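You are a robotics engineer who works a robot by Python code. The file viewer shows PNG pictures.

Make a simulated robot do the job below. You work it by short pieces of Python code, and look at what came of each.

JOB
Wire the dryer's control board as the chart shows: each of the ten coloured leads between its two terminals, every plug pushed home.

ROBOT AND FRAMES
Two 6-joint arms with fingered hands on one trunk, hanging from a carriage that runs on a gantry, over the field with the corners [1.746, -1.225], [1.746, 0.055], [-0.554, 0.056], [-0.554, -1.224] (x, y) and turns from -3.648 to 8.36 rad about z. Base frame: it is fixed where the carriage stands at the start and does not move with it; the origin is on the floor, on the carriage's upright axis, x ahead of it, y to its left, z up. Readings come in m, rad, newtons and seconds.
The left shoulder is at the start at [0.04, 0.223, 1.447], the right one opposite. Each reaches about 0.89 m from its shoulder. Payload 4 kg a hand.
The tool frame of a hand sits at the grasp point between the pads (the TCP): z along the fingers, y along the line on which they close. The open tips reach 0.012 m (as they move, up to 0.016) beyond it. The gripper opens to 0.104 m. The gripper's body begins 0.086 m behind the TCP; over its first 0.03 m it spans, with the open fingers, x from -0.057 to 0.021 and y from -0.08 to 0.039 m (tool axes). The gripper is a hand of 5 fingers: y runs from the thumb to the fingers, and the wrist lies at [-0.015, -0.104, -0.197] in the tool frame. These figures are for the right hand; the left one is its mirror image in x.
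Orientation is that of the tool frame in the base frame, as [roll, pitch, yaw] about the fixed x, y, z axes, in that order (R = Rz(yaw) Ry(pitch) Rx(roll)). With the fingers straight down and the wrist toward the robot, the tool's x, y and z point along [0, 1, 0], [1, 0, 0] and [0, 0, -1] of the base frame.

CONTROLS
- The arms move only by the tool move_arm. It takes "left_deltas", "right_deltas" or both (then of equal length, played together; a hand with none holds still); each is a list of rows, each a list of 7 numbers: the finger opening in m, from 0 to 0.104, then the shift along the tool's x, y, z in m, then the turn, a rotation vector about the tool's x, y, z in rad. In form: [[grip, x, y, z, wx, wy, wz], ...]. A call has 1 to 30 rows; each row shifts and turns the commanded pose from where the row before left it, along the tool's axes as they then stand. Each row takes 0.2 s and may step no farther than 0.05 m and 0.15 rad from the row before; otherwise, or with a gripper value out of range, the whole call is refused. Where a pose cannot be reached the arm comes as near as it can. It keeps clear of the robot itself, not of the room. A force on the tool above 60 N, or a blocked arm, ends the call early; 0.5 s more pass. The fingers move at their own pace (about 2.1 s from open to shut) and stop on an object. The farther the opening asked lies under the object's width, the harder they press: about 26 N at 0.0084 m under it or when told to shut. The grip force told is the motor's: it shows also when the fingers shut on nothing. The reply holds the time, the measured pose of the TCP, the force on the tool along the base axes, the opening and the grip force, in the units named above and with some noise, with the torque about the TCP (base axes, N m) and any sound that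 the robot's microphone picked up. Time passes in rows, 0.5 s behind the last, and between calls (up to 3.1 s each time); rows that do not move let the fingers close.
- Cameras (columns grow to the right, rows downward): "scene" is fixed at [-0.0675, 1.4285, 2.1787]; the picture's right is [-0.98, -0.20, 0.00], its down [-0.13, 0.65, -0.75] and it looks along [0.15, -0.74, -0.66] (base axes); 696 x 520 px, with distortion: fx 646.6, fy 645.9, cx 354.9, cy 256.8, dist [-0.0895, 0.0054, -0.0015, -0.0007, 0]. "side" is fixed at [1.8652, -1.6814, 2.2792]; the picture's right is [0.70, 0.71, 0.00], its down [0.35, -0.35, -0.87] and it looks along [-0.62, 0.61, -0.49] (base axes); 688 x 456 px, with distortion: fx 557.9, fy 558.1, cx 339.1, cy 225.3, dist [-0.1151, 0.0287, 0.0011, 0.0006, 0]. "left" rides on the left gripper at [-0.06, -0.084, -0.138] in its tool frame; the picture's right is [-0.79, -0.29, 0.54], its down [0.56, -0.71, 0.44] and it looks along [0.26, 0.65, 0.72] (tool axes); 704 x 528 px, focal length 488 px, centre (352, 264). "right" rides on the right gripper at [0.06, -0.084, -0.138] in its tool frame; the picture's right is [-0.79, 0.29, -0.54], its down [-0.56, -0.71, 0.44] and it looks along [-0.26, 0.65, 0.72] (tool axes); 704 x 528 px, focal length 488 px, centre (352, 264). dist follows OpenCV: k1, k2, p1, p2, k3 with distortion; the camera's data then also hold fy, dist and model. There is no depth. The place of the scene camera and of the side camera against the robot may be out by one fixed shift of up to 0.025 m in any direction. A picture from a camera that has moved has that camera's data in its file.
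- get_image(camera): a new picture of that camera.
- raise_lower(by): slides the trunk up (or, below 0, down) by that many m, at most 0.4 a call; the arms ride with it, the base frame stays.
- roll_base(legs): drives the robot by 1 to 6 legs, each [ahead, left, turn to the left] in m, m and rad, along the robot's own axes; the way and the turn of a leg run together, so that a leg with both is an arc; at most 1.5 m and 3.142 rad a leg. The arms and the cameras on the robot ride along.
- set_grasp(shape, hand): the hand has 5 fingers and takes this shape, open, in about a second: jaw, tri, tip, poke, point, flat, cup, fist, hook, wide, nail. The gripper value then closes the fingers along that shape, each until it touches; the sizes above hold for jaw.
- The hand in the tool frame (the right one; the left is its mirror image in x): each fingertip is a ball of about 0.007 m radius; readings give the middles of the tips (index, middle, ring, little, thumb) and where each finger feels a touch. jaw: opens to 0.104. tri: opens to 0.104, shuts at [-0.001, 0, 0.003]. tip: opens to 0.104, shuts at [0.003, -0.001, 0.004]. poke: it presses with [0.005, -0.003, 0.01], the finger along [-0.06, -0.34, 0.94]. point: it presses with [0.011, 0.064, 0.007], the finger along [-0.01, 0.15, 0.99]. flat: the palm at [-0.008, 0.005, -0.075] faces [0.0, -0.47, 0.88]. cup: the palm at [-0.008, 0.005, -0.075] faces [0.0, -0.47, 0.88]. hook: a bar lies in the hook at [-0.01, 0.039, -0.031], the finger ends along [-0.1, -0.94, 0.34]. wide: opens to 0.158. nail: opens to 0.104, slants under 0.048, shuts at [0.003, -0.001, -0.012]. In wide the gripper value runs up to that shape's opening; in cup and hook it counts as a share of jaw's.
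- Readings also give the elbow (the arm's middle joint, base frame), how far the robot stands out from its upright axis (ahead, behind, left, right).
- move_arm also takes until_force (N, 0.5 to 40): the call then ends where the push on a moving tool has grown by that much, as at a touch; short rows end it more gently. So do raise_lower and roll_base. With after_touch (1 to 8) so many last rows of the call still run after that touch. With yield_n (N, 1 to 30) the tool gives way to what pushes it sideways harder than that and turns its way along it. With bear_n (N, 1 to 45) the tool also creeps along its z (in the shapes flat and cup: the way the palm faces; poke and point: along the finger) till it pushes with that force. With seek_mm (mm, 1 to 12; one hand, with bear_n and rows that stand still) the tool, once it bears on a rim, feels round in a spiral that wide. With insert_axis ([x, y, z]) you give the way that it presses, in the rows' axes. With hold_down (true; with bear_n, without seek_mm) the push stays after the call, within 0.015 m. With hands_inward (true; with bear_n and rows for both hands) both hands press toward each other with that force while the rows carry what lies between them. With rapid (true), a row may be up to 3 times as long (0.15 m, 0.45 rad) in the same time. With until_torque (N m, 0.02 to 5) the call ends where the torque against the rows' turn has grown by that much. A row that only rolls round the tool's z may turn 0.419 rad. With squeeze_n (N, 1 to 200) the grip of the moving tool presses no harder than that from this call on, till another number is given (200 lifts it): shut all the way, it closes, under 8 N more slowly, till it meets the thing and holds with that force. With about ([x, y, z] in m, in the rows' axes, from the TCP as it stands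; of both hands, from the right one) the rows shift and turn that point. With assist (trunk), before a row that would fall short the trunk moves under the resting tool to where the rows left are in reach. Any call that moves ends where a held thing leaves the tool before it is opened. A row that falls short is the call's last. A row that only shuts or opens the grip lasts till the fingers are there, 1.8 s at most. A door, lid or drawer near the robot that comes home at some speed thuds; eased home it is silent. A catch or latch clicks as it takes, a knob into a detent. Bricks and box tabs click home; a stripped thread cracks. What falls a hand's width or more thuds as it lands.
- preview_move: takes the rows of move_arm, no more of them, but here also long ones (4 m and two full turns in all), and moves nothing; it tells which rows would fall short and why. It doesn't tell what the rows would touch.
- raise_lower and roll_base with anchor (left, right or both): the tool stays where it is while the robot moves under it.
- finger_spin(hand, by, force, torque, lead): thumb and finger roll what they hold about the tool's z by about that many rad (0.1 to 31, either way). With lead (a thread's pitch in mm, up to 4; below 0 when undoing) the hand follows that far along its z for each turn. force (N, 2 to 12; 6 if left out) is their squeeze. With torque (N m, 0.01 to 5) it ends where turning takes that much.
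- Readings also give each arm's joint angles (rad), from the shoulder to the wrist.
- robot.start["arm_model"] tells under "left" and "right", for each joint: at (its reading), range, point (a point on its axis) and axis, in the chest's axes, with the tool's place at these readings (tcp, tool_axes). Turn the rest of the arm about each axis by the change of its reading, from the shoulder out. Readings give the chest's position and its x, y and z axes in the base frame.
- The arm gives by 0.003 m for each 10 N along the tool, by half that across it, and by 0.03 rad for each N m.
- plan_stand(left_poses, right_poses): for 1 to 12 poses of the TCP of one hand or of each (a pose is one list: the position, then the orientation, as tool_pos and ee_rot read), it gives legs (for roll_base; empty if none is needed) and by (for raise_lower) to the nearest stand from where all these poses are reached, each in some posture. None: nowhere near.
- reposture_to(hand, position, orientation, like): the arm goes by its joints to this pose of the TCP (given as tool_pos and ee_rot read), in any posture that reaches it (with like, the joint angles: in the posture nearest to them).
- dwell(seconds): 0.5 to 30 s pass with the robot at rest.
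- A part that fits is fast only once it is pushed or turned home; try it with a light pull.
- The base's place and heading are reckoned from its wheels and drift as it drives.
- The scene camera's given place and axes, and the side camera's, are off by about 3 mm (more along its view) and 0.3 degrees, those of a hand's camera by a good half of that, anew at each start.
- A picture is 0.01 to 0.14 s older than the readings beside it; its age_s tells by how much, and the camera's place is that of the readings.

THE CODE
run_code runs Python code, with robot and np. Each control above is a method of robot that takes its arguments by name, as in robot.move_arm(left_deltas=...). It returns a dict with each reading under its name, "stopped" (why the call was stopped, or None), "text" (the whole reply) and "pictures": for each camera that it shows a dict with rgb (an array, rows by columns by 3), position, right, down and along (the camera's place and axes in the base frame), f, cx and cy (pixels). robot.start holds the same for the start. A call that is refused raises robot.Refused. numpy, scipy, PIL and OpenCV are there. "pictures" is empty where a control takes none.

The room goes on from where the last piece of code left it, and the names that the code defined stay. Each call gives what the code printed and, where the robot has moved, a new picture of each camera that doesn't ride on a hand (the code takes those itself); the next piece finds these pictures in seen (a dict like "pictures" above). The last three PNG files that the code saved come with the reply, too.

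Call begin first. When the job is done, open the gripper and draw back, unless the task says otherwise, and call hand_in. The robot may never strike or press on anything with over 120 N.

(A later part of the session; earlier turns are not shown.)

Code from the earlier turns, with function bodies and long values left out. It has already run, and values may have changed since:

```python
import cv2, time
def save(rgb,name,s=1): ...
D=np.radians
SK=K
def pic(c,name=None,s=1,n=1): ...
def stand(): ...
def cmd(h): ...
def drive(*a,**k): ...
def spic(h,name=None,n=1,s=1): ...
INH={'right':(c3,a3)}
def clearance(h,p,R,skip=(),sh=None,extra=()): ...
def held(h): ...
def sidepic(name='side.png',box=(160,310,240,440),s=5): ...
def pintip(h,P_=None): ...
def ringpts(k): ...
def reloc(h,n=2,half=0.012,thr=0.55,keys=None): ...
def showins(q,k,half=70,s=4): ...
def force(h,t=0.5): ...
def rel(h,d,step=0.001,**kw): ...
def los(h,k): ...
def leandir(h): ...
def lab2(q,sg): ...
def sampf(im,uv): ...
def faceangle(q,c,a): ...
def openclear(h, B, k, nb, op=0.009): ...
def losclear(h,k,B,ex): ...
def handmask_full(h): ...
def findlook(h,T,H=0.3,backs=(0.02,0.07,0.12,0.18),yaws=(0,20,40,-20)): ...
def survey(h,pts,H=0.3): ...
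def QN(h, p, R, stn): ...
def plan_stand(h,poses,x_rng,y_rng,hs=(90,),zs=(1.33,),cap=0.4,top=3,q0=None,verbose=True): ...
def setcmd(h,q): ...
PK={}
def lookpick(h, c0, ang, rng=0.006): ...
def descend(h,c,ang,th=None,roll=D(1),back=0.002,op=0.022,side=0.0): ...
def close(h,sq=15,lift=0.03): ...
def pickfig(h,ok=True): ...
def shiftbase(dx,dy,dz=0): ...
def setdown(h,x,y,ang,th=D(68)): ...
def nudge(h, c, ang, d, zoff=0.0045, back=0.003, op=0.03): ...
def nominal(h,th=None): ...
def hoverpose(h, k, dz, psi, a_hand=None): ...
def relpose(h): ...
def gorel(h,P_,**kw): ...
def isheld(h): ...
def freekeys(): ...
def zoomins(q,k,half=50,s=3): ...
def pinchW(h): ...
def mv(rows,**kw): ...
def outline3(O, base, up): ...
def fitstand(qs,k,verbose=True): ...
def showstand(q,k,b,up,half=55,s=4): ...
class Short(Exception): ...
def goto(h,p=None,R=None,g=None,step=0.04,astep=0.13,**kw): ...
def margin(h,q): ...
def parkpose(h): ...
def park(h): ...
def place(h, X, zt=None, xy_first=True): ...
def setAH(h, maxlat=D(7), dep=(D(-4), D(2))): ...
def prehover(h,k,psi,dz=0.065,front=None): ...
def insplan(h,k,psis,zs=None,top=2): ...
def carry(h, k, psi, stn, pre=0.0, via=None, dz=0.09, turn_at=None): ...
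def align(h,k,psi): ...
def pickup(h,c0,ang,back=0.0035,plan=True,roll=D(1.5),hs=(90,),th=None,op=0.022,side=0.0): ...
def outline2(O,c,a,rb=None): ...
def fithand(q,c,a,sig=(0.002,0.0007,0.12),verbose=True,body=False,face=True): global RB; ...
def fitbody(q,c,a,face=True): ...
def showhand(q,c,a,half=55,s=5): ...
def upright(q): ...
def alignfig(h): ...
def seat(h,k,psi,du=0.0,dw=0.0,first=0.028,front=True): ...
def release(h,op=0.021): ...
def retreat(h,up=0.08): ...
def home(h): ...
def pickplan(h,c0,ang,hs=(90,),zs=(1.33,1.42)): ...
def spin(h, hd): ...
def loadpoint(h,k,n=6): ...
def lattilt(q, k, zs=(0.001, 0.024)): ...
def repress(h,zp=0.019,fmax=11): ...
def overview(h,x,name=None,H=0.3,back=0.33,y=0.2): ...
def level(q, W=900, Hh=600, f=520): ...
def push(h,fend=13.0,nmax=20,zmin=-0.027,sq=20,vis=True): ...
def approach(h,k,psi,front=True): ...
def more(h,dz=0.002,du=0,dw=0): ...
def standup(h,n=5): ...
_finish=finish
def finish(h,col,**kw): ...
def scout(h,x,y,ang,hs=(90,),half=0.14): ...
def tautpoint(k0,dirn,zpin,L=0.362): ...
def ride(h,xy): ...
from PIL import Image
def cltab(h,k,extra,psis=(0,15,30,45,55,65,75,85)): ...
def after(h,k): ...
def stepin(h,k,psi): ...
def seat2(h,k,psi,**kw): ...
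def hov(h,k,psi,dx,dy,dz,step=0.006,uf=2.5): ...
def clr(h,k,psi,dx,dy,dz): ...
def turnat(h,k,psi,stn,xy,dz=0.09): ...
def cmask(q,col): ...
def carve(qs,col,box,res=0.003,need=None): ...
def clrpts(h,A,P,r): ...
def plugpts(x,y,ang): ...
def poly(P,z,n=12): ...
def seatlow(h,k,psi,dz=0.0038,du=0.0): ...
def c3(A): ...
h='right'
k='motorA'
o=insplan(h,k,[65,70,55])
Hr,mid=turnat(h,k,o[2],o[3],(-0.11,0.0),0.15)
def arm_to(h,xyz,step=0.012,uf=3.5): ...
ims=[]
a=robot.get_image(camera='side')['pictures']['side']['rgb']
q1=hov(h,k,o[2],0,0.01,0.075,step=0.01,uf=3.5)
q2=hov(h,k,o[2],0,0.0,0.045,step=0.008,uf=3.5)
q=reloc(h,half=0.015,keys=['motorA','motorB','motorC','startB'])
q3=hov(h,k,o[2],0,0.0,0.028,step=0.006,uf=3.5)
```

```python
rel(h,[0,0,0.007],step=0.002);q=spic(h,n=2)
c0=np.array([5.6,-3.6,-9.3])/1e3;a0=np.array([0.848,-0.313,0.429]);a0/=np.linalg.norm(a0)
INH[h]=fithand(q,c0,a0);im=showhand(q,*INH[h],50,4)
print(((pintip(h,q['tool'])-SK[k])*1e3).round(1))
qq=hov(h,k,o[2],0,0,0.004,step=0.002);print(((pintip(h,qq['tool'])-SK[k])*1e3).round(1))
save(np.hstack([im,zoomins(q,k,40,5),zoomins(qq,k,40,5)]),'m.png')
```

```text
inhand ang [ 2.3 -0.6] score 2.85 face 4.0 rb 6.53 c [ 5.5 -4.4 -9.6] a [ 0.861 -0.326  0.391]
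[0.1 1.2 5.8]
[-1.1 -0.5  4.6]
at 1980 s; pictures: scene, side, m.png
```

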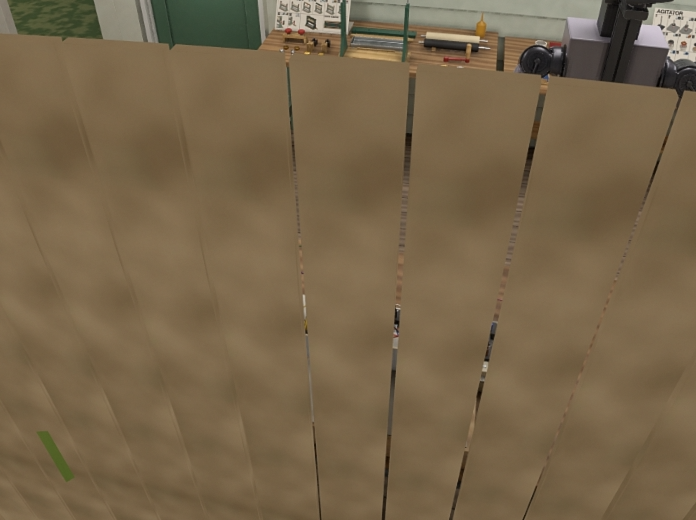

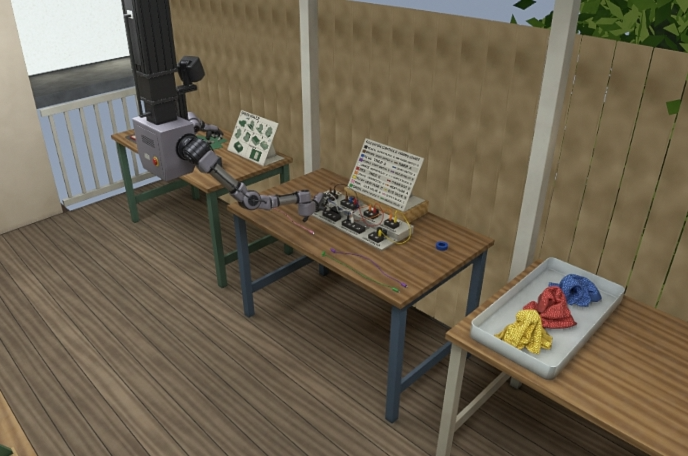

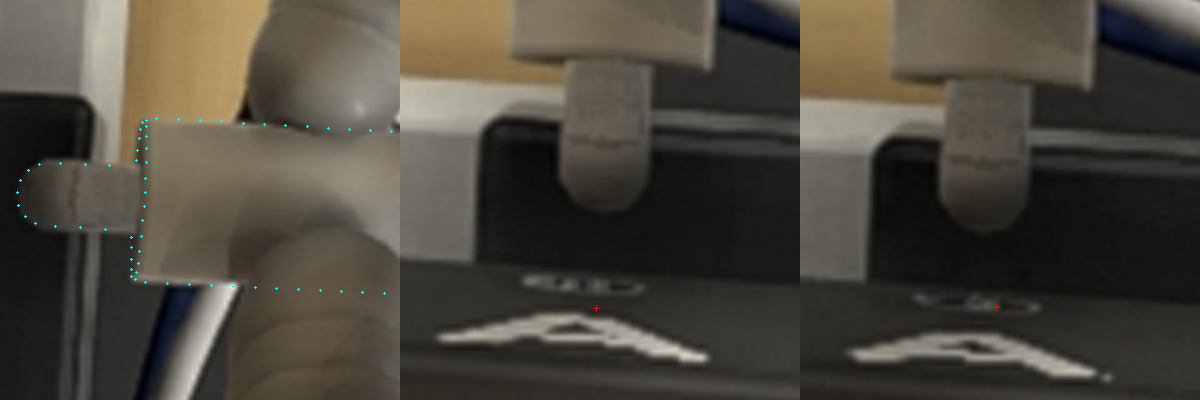

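```python
u,w=los(h,k);rel(h,-0.001*u+0.0003*w+[0,0,-0.002],step=0.001)
seatlow(h,k,o[2],dz=0.005)
```

```text
seat force u,w,z [-0.3 -0.3  1.2] F0 [-0.05 -0.02  0.05] tilt u,w deg [-8.   0.7] slip -1.1 tip [ 1.8 -2.4 -1.7]
at 1983 s; pictures: scene, side, m.png
```

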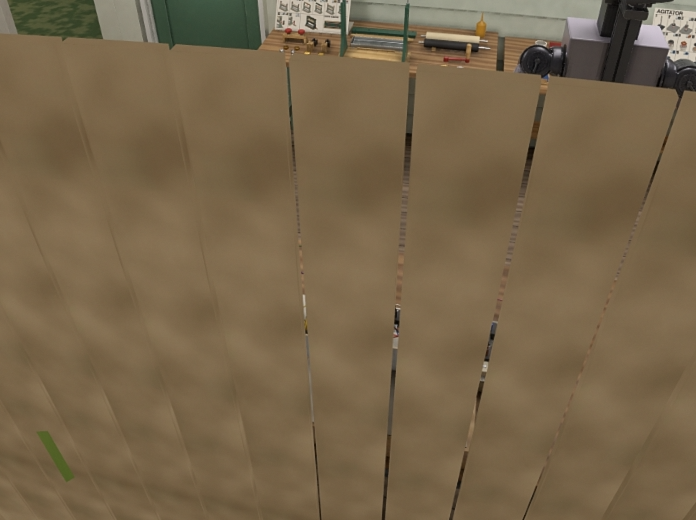

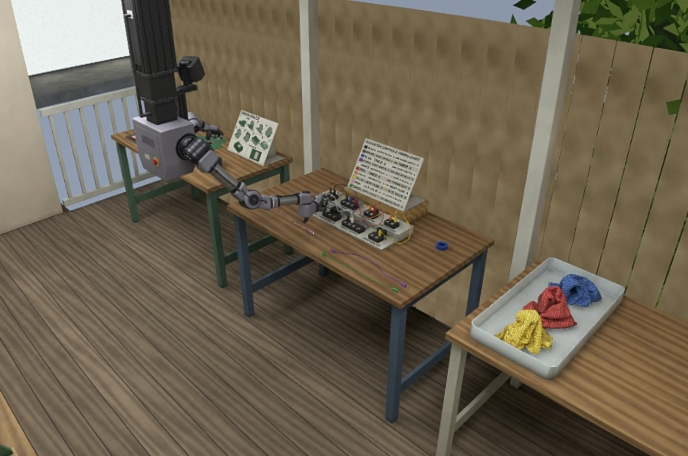

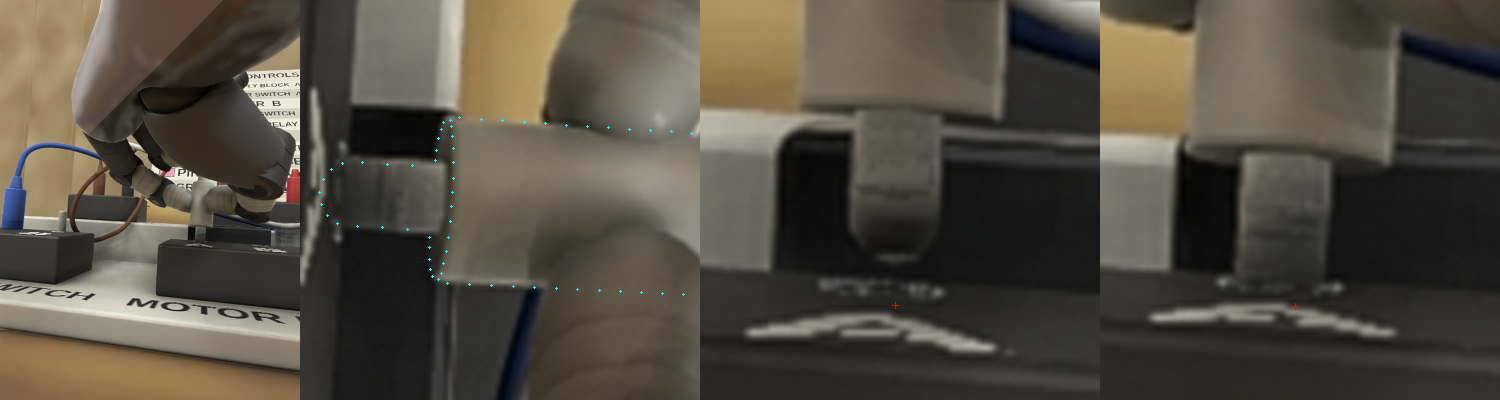

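```python
sk0=SK[k].copy();SK[k]=sk0+[0,-0.001,0.001]
try:
    standup(h,n=6);_finish(h,'white')
finally: SK[k]=sk0
```

```text
standup t(-8,1) F(-0.2,-0.1,1.1) | t(-4,-1) F(0.6,0.1,1.8) | t(-3,-0) F(1.2,0.9,2.2) | t(-1,-0) F(2.3,0.5,1.5)
d5.1 F(3,2,3.9) t(-1,-1) | d4.3 F(3,2,5.2) t(-1,-1) | d4.1 F(3,1,4.6) t(-1,-2) | d6.0 F(2,3,7.6) t(-0,-2) | d6.4 F(2,3,9.0) t(-1,-1) | d7.0 F(4,2,9.7) t(-2,-1) | d7.5 F(2,4,11.7) t(0,-3) | d11.9 F(1,3,9.3) t(0,-2) | d12.0 F(1,4,11.5) t(0,-3) | d11.7 F(0,4,13.7) t(0,-2)
  side lean -1.6
at 2006 s; pictures: scene, side, m.png
```

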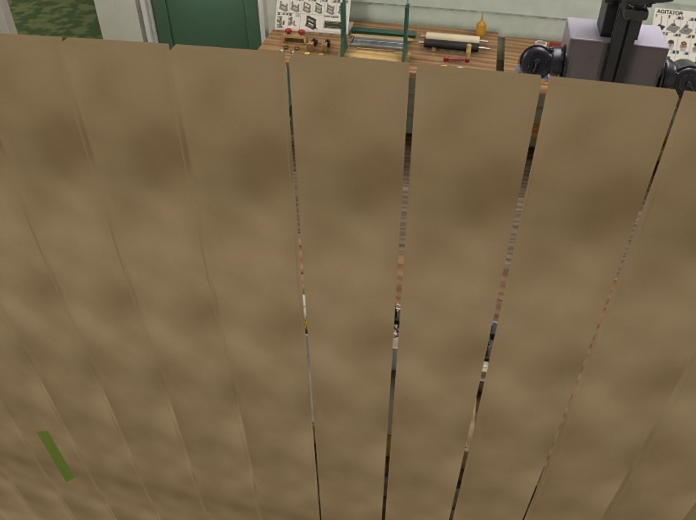

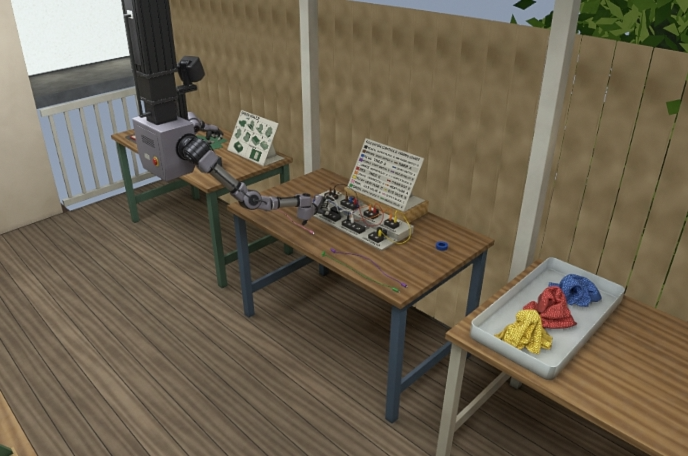

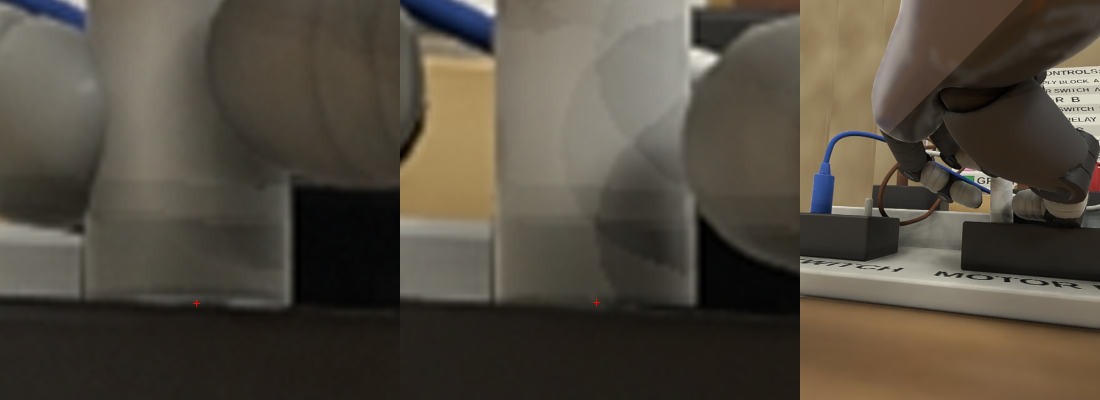

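```python
after(h,k)
scout('left',-0.022,-0.024,D(0),half=0.16)
```

```text
motorA base mm [-0.6 -0.   1.5] lean x,y deg [-3.9  1.4] 3.39
  stand [ 0.29 -0.55  1.57  1.33] margin 0.44 q [ 0.12  0.27  0.    1.5   0.57 -0.97  0.32]
  stand [ 0.36 -0.62  1.57  1.33] margin 0.52 q [ 0.42  0.35  0.    1.05  0.75 -0.92  0.09]
at 2025 s; pictures: scene, side, a.png, m.png
```

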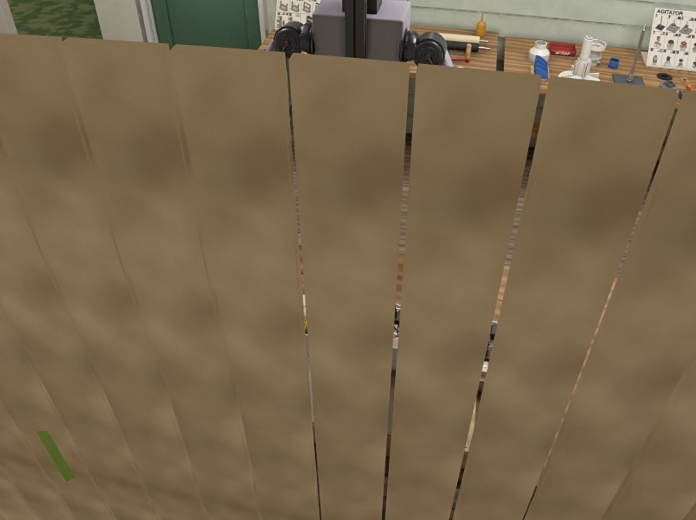

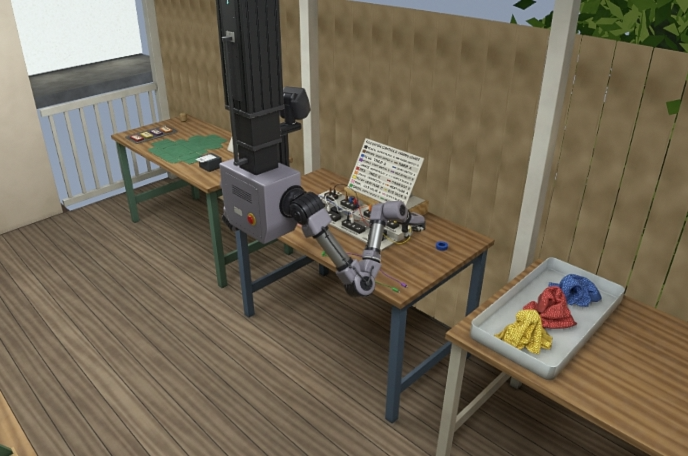

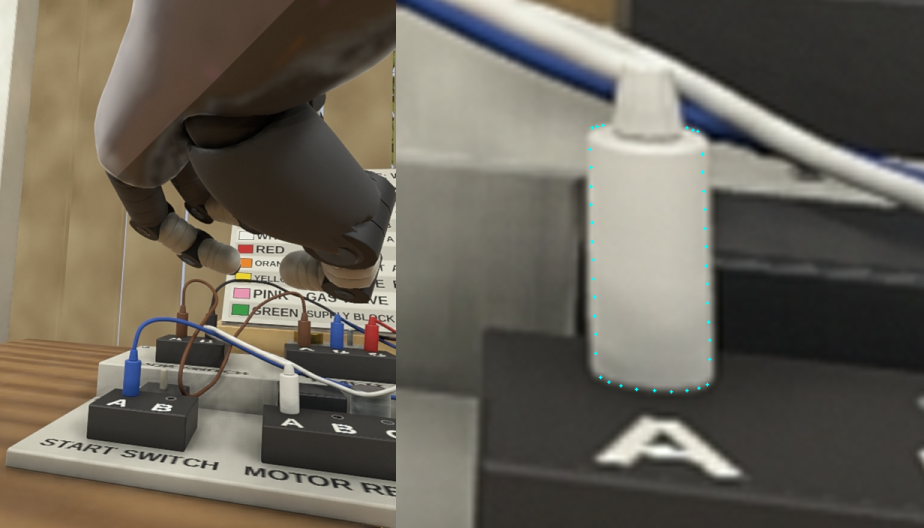

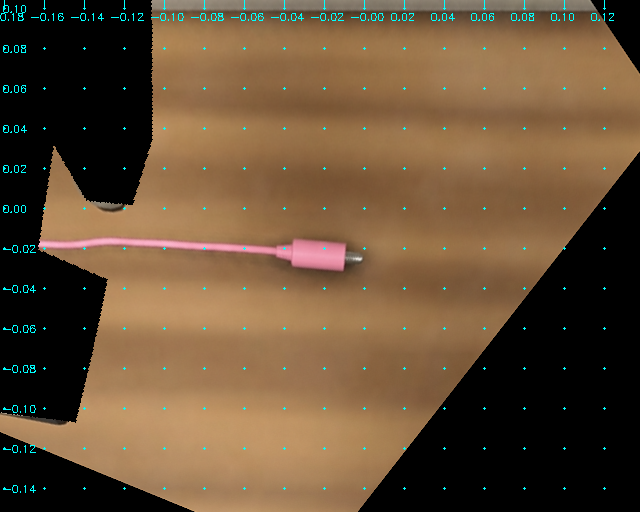

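```python
h='left';k='supC'
pickup(h,(-0.0225,-0.0235),D(-4),plan=False)
Image.open('m.png').save('b.png')
ride(h,(0.15,0.0));ride(h,(0.335,-0.005))
o=insplan(h,k,[65,70,55])
Hr,mid=turnat(h,k,o[2],o[3],(0.18,0.02),0.09)
carry(h,k,o[2],o[3],turn_at=(0.18,0.02))
align(h,k,o[2]);save(np.hstack([upright(PK['qa']),cv2.resize(np.ascontiguousarray(np.rot90(showhand(PK['qa'],*INH[h],50,4),-1)),(704,704))]),'a.png')
```

```text
plug [-0.0242 -0.0217  0.808 ] -3.9 6.3
STOPPED: stopped in row 9 (left hand): the force on the tool changed by as much as was asked; the commanded pose now lies on the row's line, as far along as the tool got
  F [0.5, 0.1, -0.3] w 0.0232 gf 0.1 tips [-0.0088, 0.0176, -0.0119] [-0.001, -0.019, -0.0126] [('left_touch', [None, None, None, None, [0.0045, -0.0129, -0.0065]])]
  tips z 0.8101 0.8094
  F [0.5, -1.4, 3.3] w 0.0064 gf 15.2 tips [-0.007, 0.0088, -0.0126] [0.0002, -0.0132, -0.0132] [('left_touch', [[-0.0054, 0.0029, -0.0104], None, None, None, [-0.0001, -0.008, -0.009]])]
  F [0.2, -0.5, -0.8] w 0.0071 gf 7.0 tips [-0.007, 0.0088, -0.0126] [-0.0004, -0.0138, -0.0128] [('left_touch', [[-0.0053, 0.0038, -0.0124], None, None, None, [-0.0029, -0.0089, -0.0114]])]
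  inhand ang [-3.2 -4. ] score 2.85 face 1.3 rb 6.31 c [-6.3 -4.9 -8.3] a [-0.856 -0.307  0.416]
  psi -70 stand [ 0.46 -0.41  1.57  1.33] margin 0.36 q [ 0.03  0.3   0.    1.54  1.23 -0.41 -2.03]
  psi -70 stand [ 0.46 -0.47  1.57  1.33] margin 0.39 q [ 0.23  0.27  0.    1.31  1.3  -0.44 -2.16]
stand for turn [ 0.5095 -0.503 ] hand then at [0.1905 0.0305]
  turned at [0.1838 0.0194 0.9506] [-0.229  0.412  0.     2.032  0.733 -0.45  -1.386]
register ['gasA', 'supC', 'supD'] corr mm/mrad [ 2.2  2.5 -1.2  1.6] maxres 0.14
  reloc vs cmd mm [-1.5 -0.7 -0.6] [-1.  3. -7.]
  inhand ang [0.5 1.6] score 3.57 face 0.5 rb 6.31 c [-6.1 -4.8 -8.1] a [-0.861 -0.279  0.425]
  lean in hand lat,depth [-1.   3.5]
at 2056 s; pictures: scene, side, m.png, b.png, a.png
```

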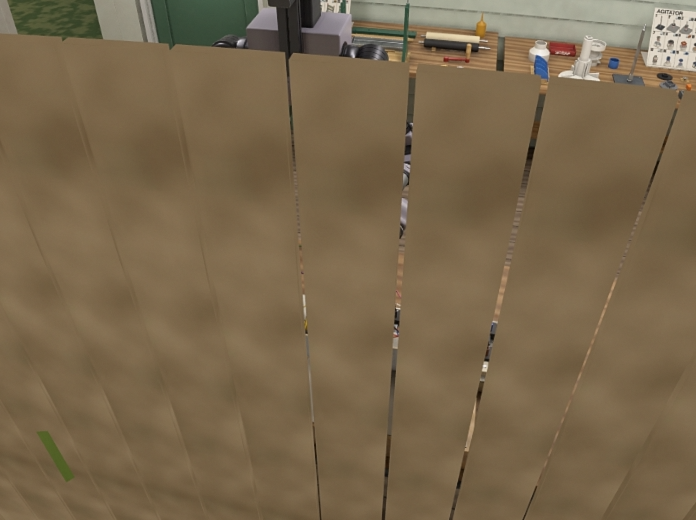

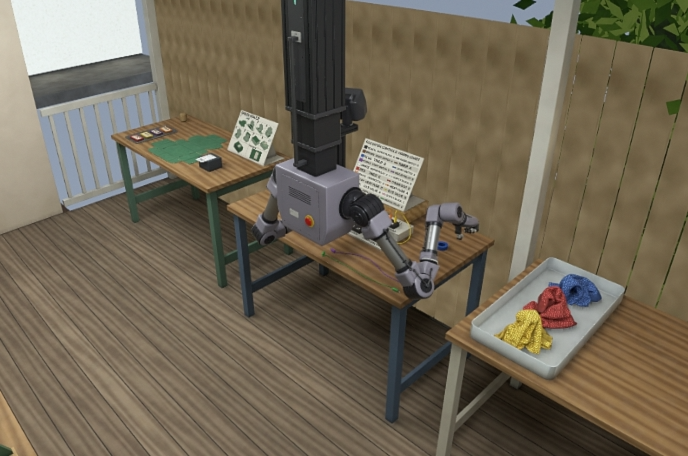

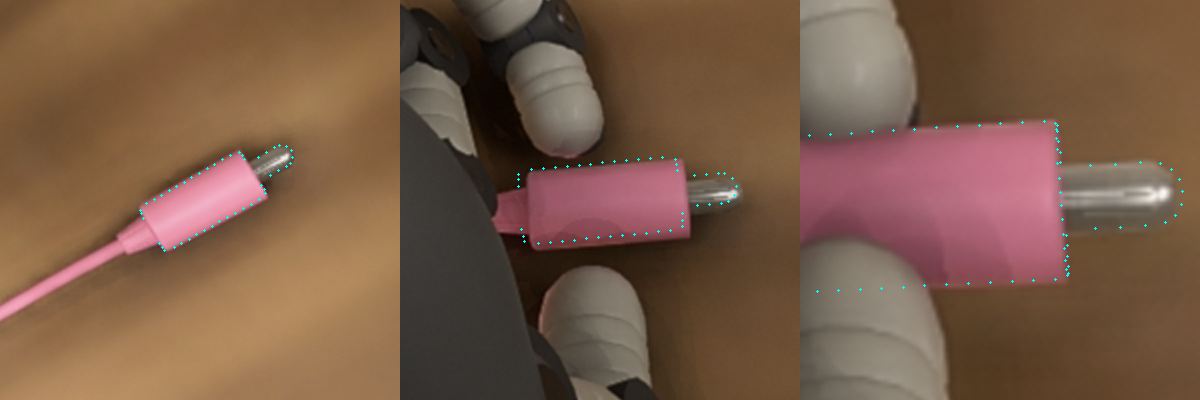

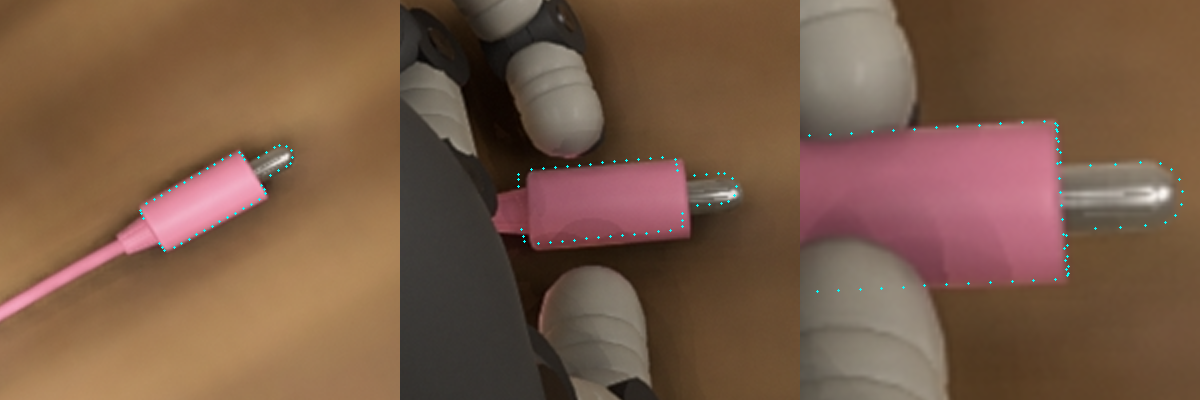

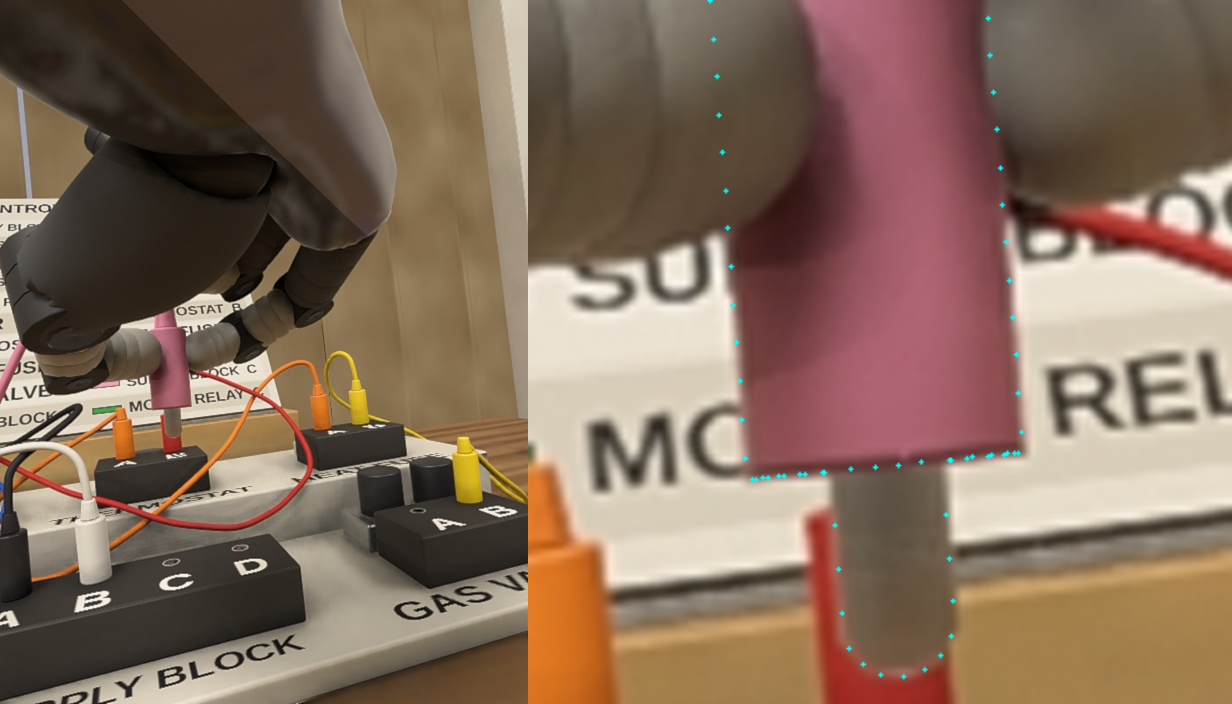

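```python
stepin(h,k,o[2]);Image.open('m.png').resize((792,528)).save('a.png')
seat2(h,k,o[2])
```

```text
None [0.07 0.39 0.03]
register ['gasA', 'supC', 'supD'] corr mm/mrad [-1.4 -0.9 -1.1 -0.4] maxres 0.07
  reloc vs cmd mm [0.2 0.3 1.1] [-4.  1.  6.]
  clearance [(4, 'thumb', 'sup'), (9, 'tips', 'sup'), (14, 'index', 'sup'), (16, 'cam', 'table')]
register: no rings
  inhand ang [-3.6 -2.9] score 3.02 face 4.5 rb 6.42 c [-6.2 -5.  -8.2] a [-0.87  -0.332  0.365]
  seat force u,w,z [-0.   0.3  2.6] F0 [ 0.07  0.1  -0.38] tilt u,w deg [-2.  -0.2] slip -0.9 tip [ 0.3  2.1 -2.4]
at 2069 s; pictures: scene, side, a.png, m.png
```

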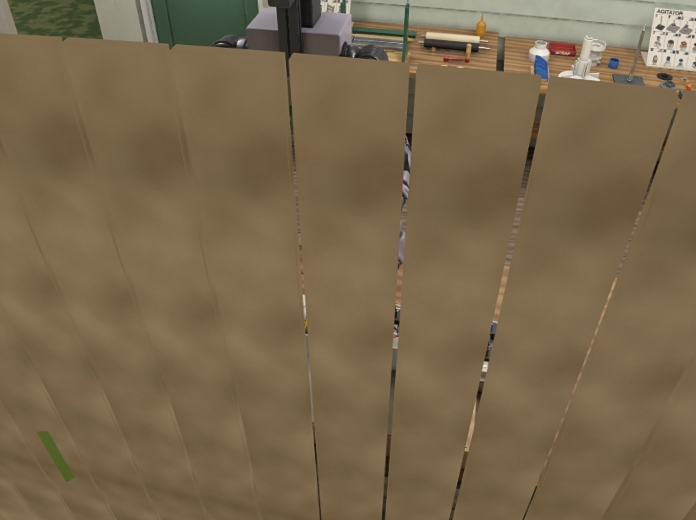

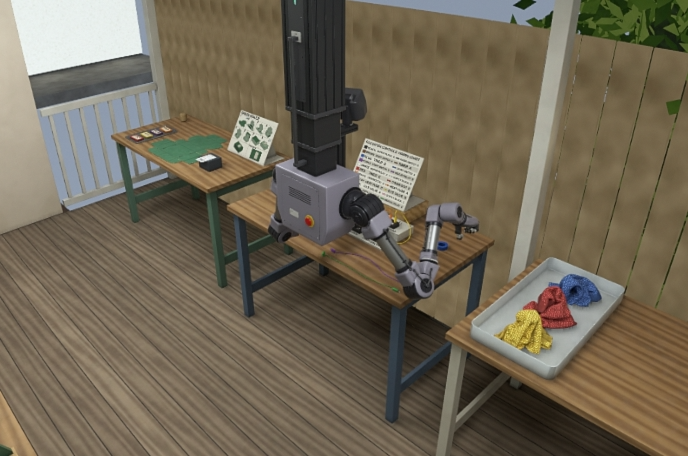

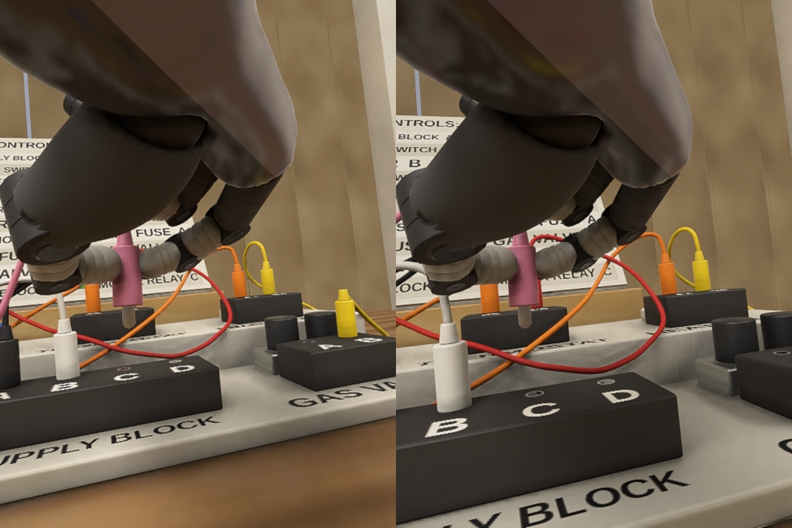

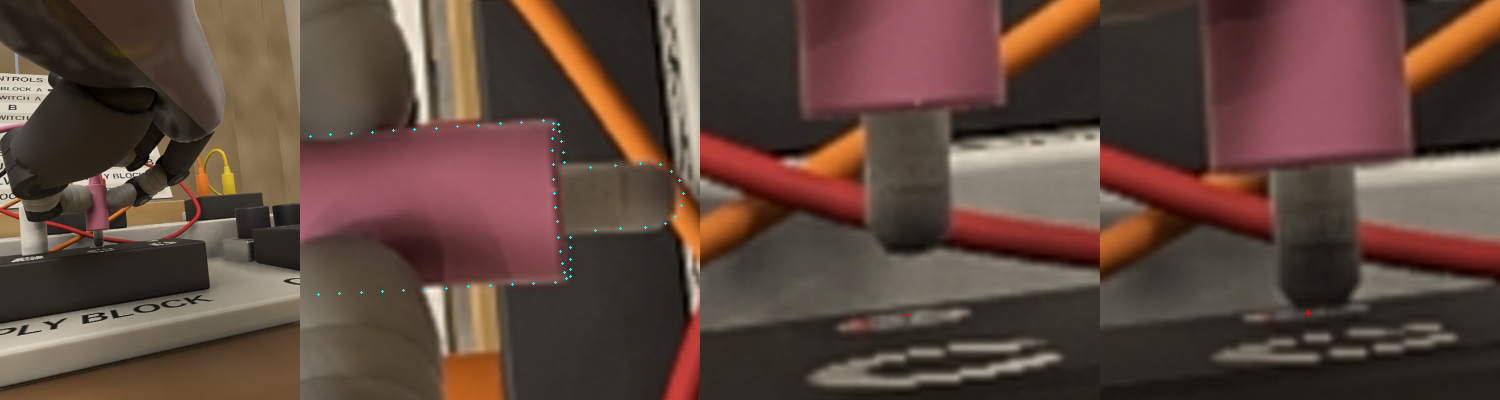

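```python
u,w=los(h,k)
rel(h,[0,0,0.004],step=0.002);rel(h,-0.002*u+0.0006*w,step=0.002)
seatlow(h,k,o[2],dz=0.0045)
```

```text
seat force u,w,z [-0.6  0.9  2.4] F0 [0.44 0.02 0.01] tilt u,w deg [-6.2 -0.8] slip -1.6 tip [ 2.3 -0.5 -3.5]
at 2074 s; pictures: scene, side, m.png
```

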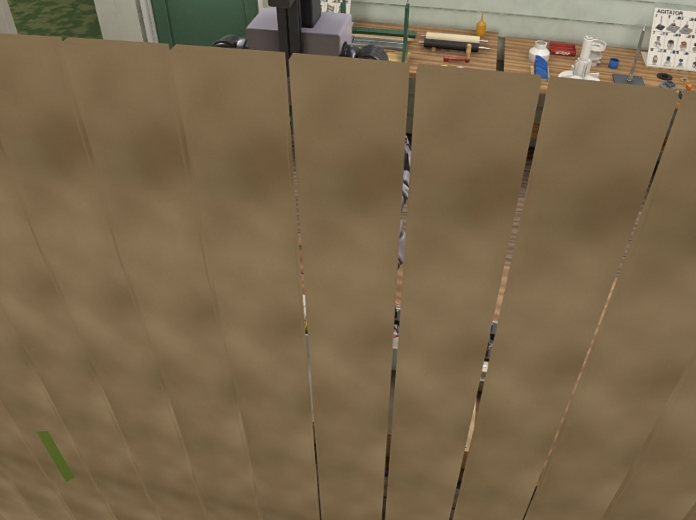

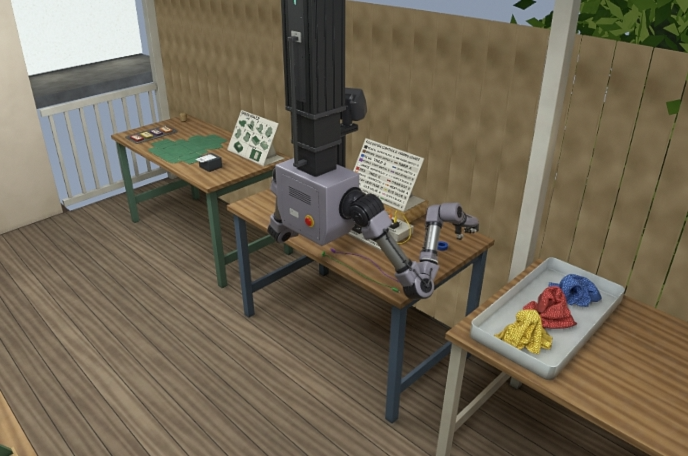

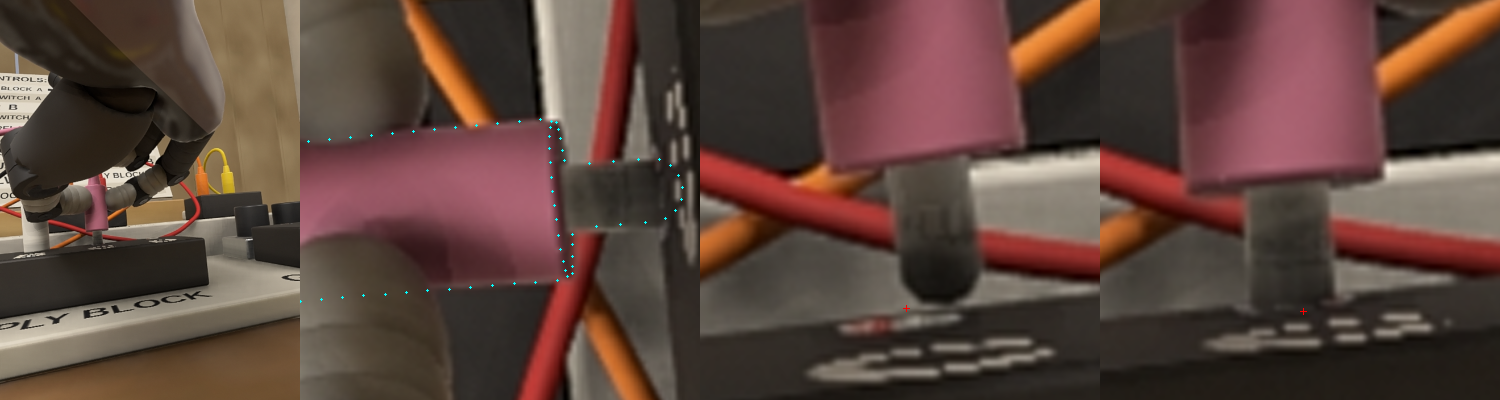

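```python
q=pic(h,n=2);INH[h]=fitbody(q,*fitbody(q,*INH[h]))
standup(h,n=6);_finish(h,'pink')
```

```text
standup t(-7,-1) F(-0.2,1.0,2.0) | t(-2,2) F(0.8,1.9,2.6) | t(-1,1) F(1.1,1.2,3.3)
d5.2 F(1,1,5.0) t(-1,1) | d5.4 F(1,-0,6.2) t(-3,0) | d4.6 F(2,0,7.5) t(-3,-1) | d6.4 F(1,1,8.8) t(-1,-0) | d6.3 F(1,1,12.3) t(-2,-0) | d8.2 F(2,-0,9.0) t(-1,3) | d10.4 F(3,0,9.3) t(0,-2) | d8.4 F(2,0,11.1) t(0,-2) | d8.5 F(1,-0,13.9) t(0,1)
  side lean -1.1
at 2095 s; pictures: scene, side, m.png
```

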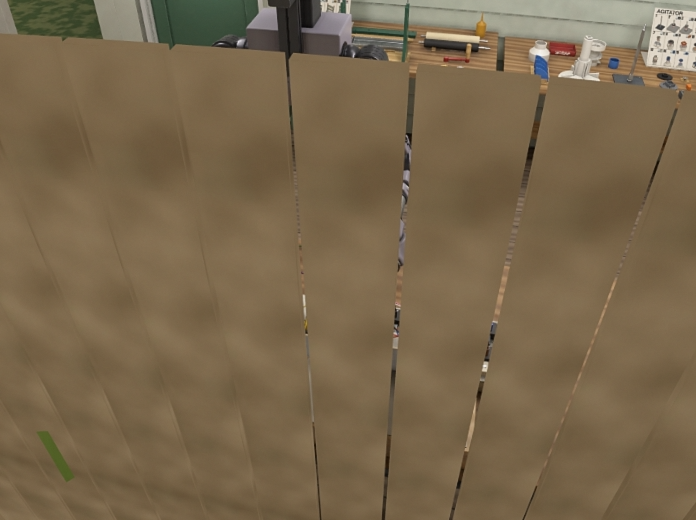

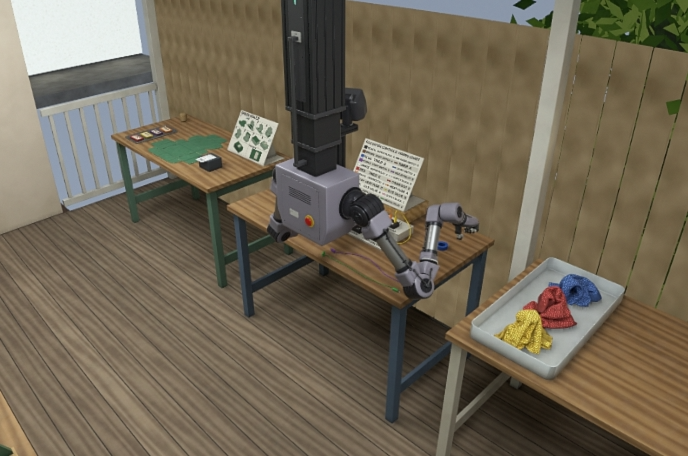

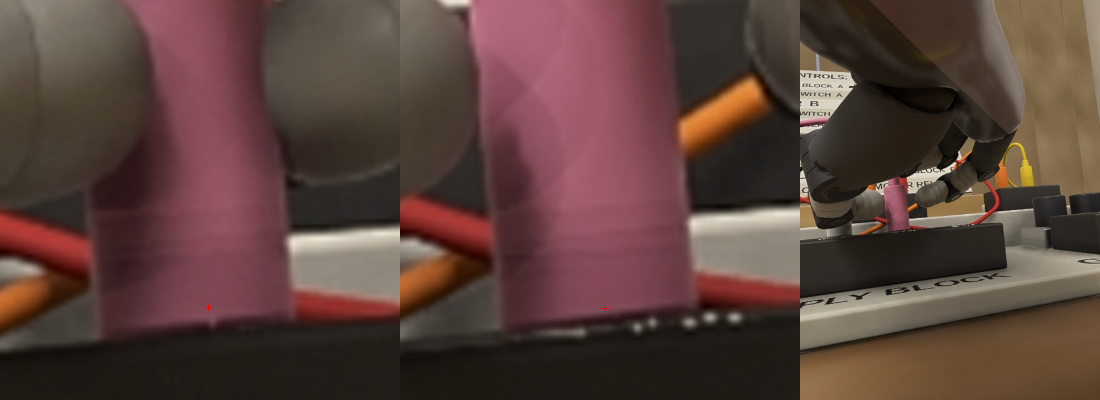

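```python
after(h,k)
scout('right',-0.14,-0.02,D(185),half=0.18)
```

```text
supC base mm [-0.5 -0.2 -1.6] lean x,y deg [-1.8 -2.8] 3.29
  stand [-0.45 -0.62  1.57  1.33] margin 0.41 q [ 0.39  0.24  0.    1.15  0.65 -0.97  0.1 ]
  stand [-0.45 -0.55  1.57  1.33] margin 0.46 q [ 0.15  0.29  0.    1.47  0.65 -1.    0.21]
at 2118 s; pictures: scene, side, a.png, m.png
```

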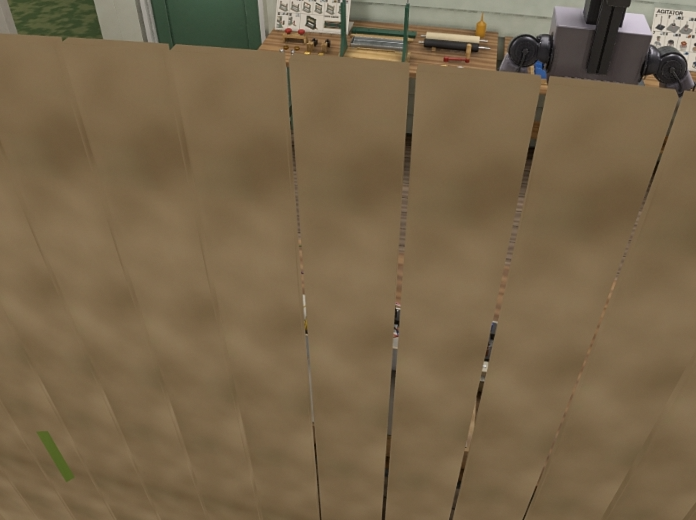

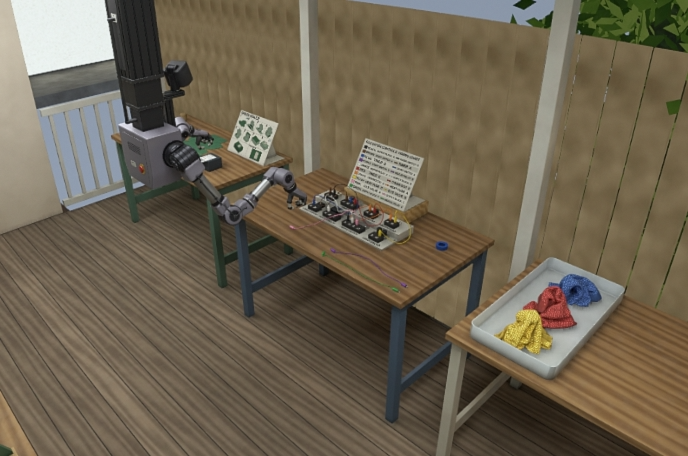

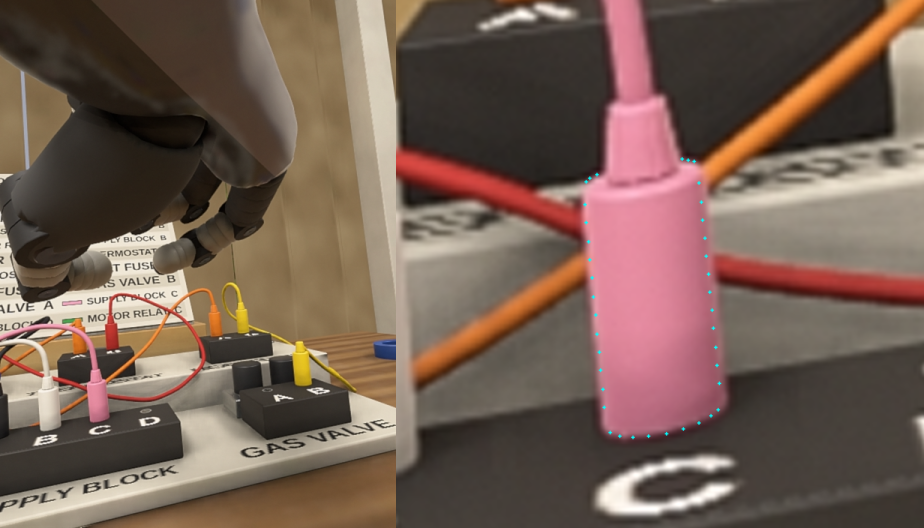

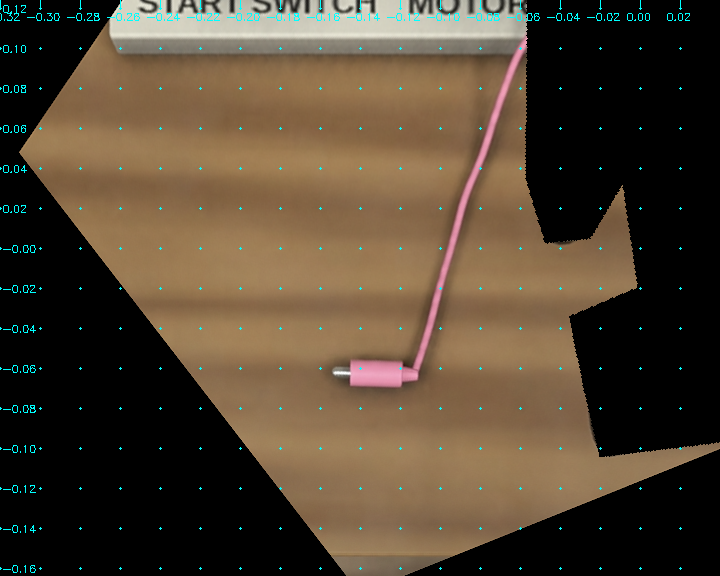

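```python
h='right';k='gasA'
pickup(h,(-0.132,-0.0625),D(178),plan=False,th=D(65),op=0.022);print(force(h))
o=insplan(h,k,[65,70,55])
Hr,mid=turnat(h,k,o[2],o[3],(0.05,-0.04),0.15)
```

```text
plug [-0.1318 -0.0613  0.808 ] 177.3 6.5
STOPPED: stopped in row 11 (right hand): the force on the tool changed by as much as was asked; the commanded pose now lies on the row's line, as far along as the tool got
  F [-0.2, -0.5, 2.1] w 0.0228 gf 0.0 tips [0.0082, 0.0179, -0.011] [0.0011, -0.0194, -0.0129] [('right_touch', [None, None, None, None, [-0.0045, -0.0139, -0.0066]])]
  tips z 0.8058 0.8067
  F [0.1, -1.0, 4.0] w 0.0064 gf 14.9 tips [0.0073, 0.007, -0.0123] [-0.0003, -0.0138, -0.0139] [('right_touch', [[0.0054, 0.0028, -0.0116], None, None, None, [0.0013, -0.0094, -0.0089]])]
  F [0.2, 0.7, -0.4] w 0.0065 gf 7.1 tips [0.0072, 0.0086, -0.0124] [0.001, -0.0137, -0.013] [('right_touch', [[0.0049, 0.0043, -0.0113], None, None, None, [0.0023, -0.0079, -0.0108]])]
  inhand ang [ 1.5 -1.2] score 2.97 face 2.0 rb 6.25 c [ 7.2 -3.6 -9.4] a [ 0.879 -0.263  0.398]
[-0.17  0.03 -0.15]
  psi 70 stand [-0.08 -0.47  1.57  1.33] margin 0.39 q [ 0.23  0.27  0.    1.32  1.3  -0.45 -2.14]
  psi 65 stand [-0.14 -0.53  1.57  1.33] margin 0.4 q [ 0.51  0.33  0.    0.89  1.62 -0.45 -2.47]
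stand for turn [-0.2824 -0.6238] hand then at [ 0.033  -0.0615]
at 2133 s; pictures: scene, side, m.png
```

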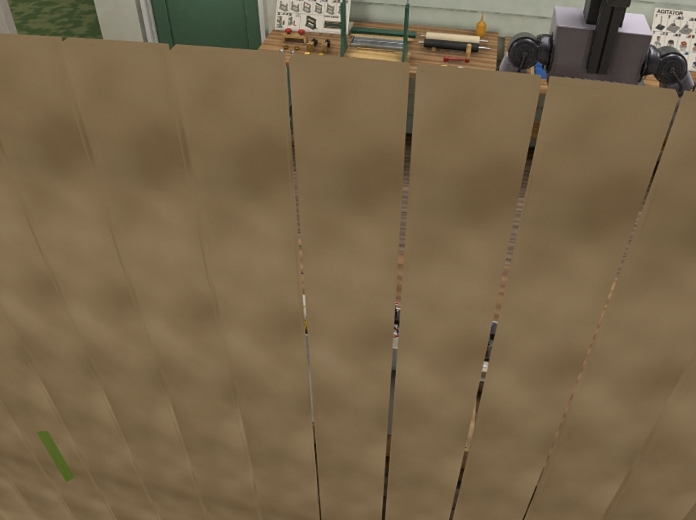

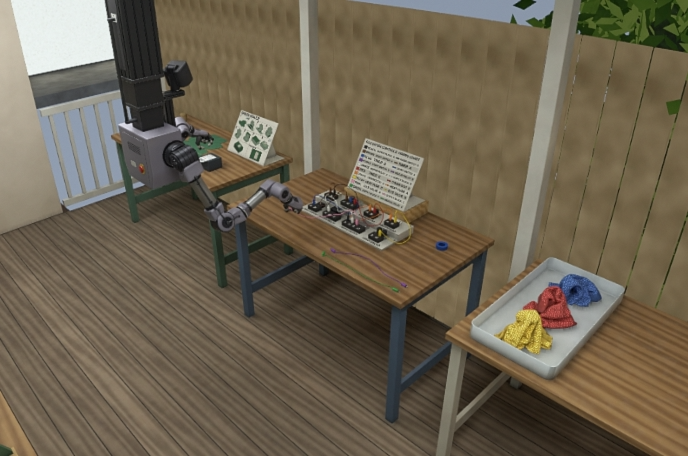

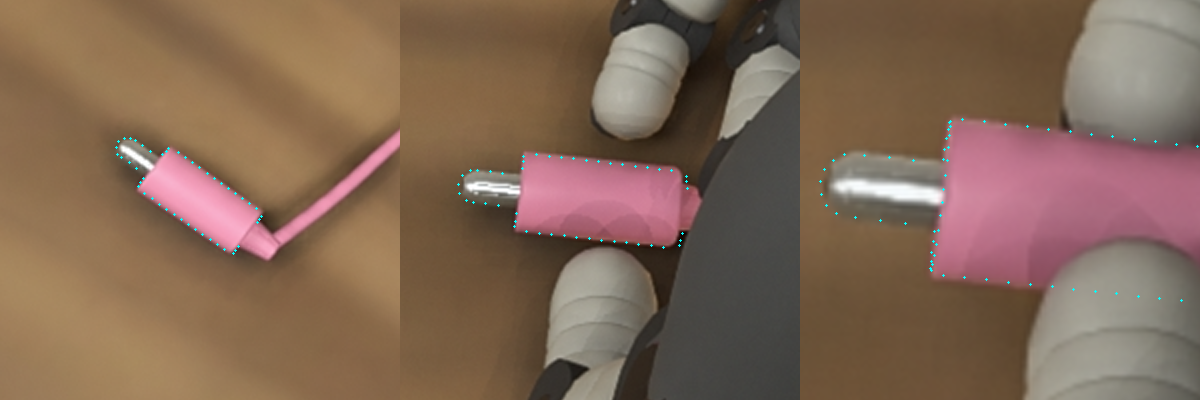

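```python
drive(mid[0],mid[1],np.pi/2);gorel(h,Hr,step=0.02,astep=0.09);print(pintip(h),isheld(h))
for xy in [(0.2,-0.075),(0.35,0.03),(0.395,0.17)]:
    ride(h,xy);print(force(h))
q0=spic(h)
# stay high, let the carriage come to its stand while the plug goes round the back
ride(h,(0.37,0.24));print(force(h),stand())
s=stand();tgt=np.array(o[3][:2]);d=tgt-s[:2];print('carriage left to go',d)
ims=[q0,spic(h)]
save(np.hstack([cv2.resize(upright(x),(396,528),interpolation=cv2.INTER_AREA) for x in ims]),'m.png')
a=robot.get_image(camera='side')['pictures']['side']['rgb'];save(cv2.resize(np.ascontiguousarray(a[170:260,320:440]),None,fx=7,fy=7,interpolation=cv2.INTER_CUBIC),'b.png')
```

```text
[ 0.0474 -0.0549  0.9839] True
[-0.08  0.17 -0.47]
[0.15 0.04 0.3 ]
[-0.07 -0.15 -0.19]
[ 0.36 -0.29 -0.58] [ 0.0376 -0.3316  1.5671  1.3295]
carriage left to go [-0.113  -0.1423]
at 2152 s; pictures: scene, side, m.png, b.png
```

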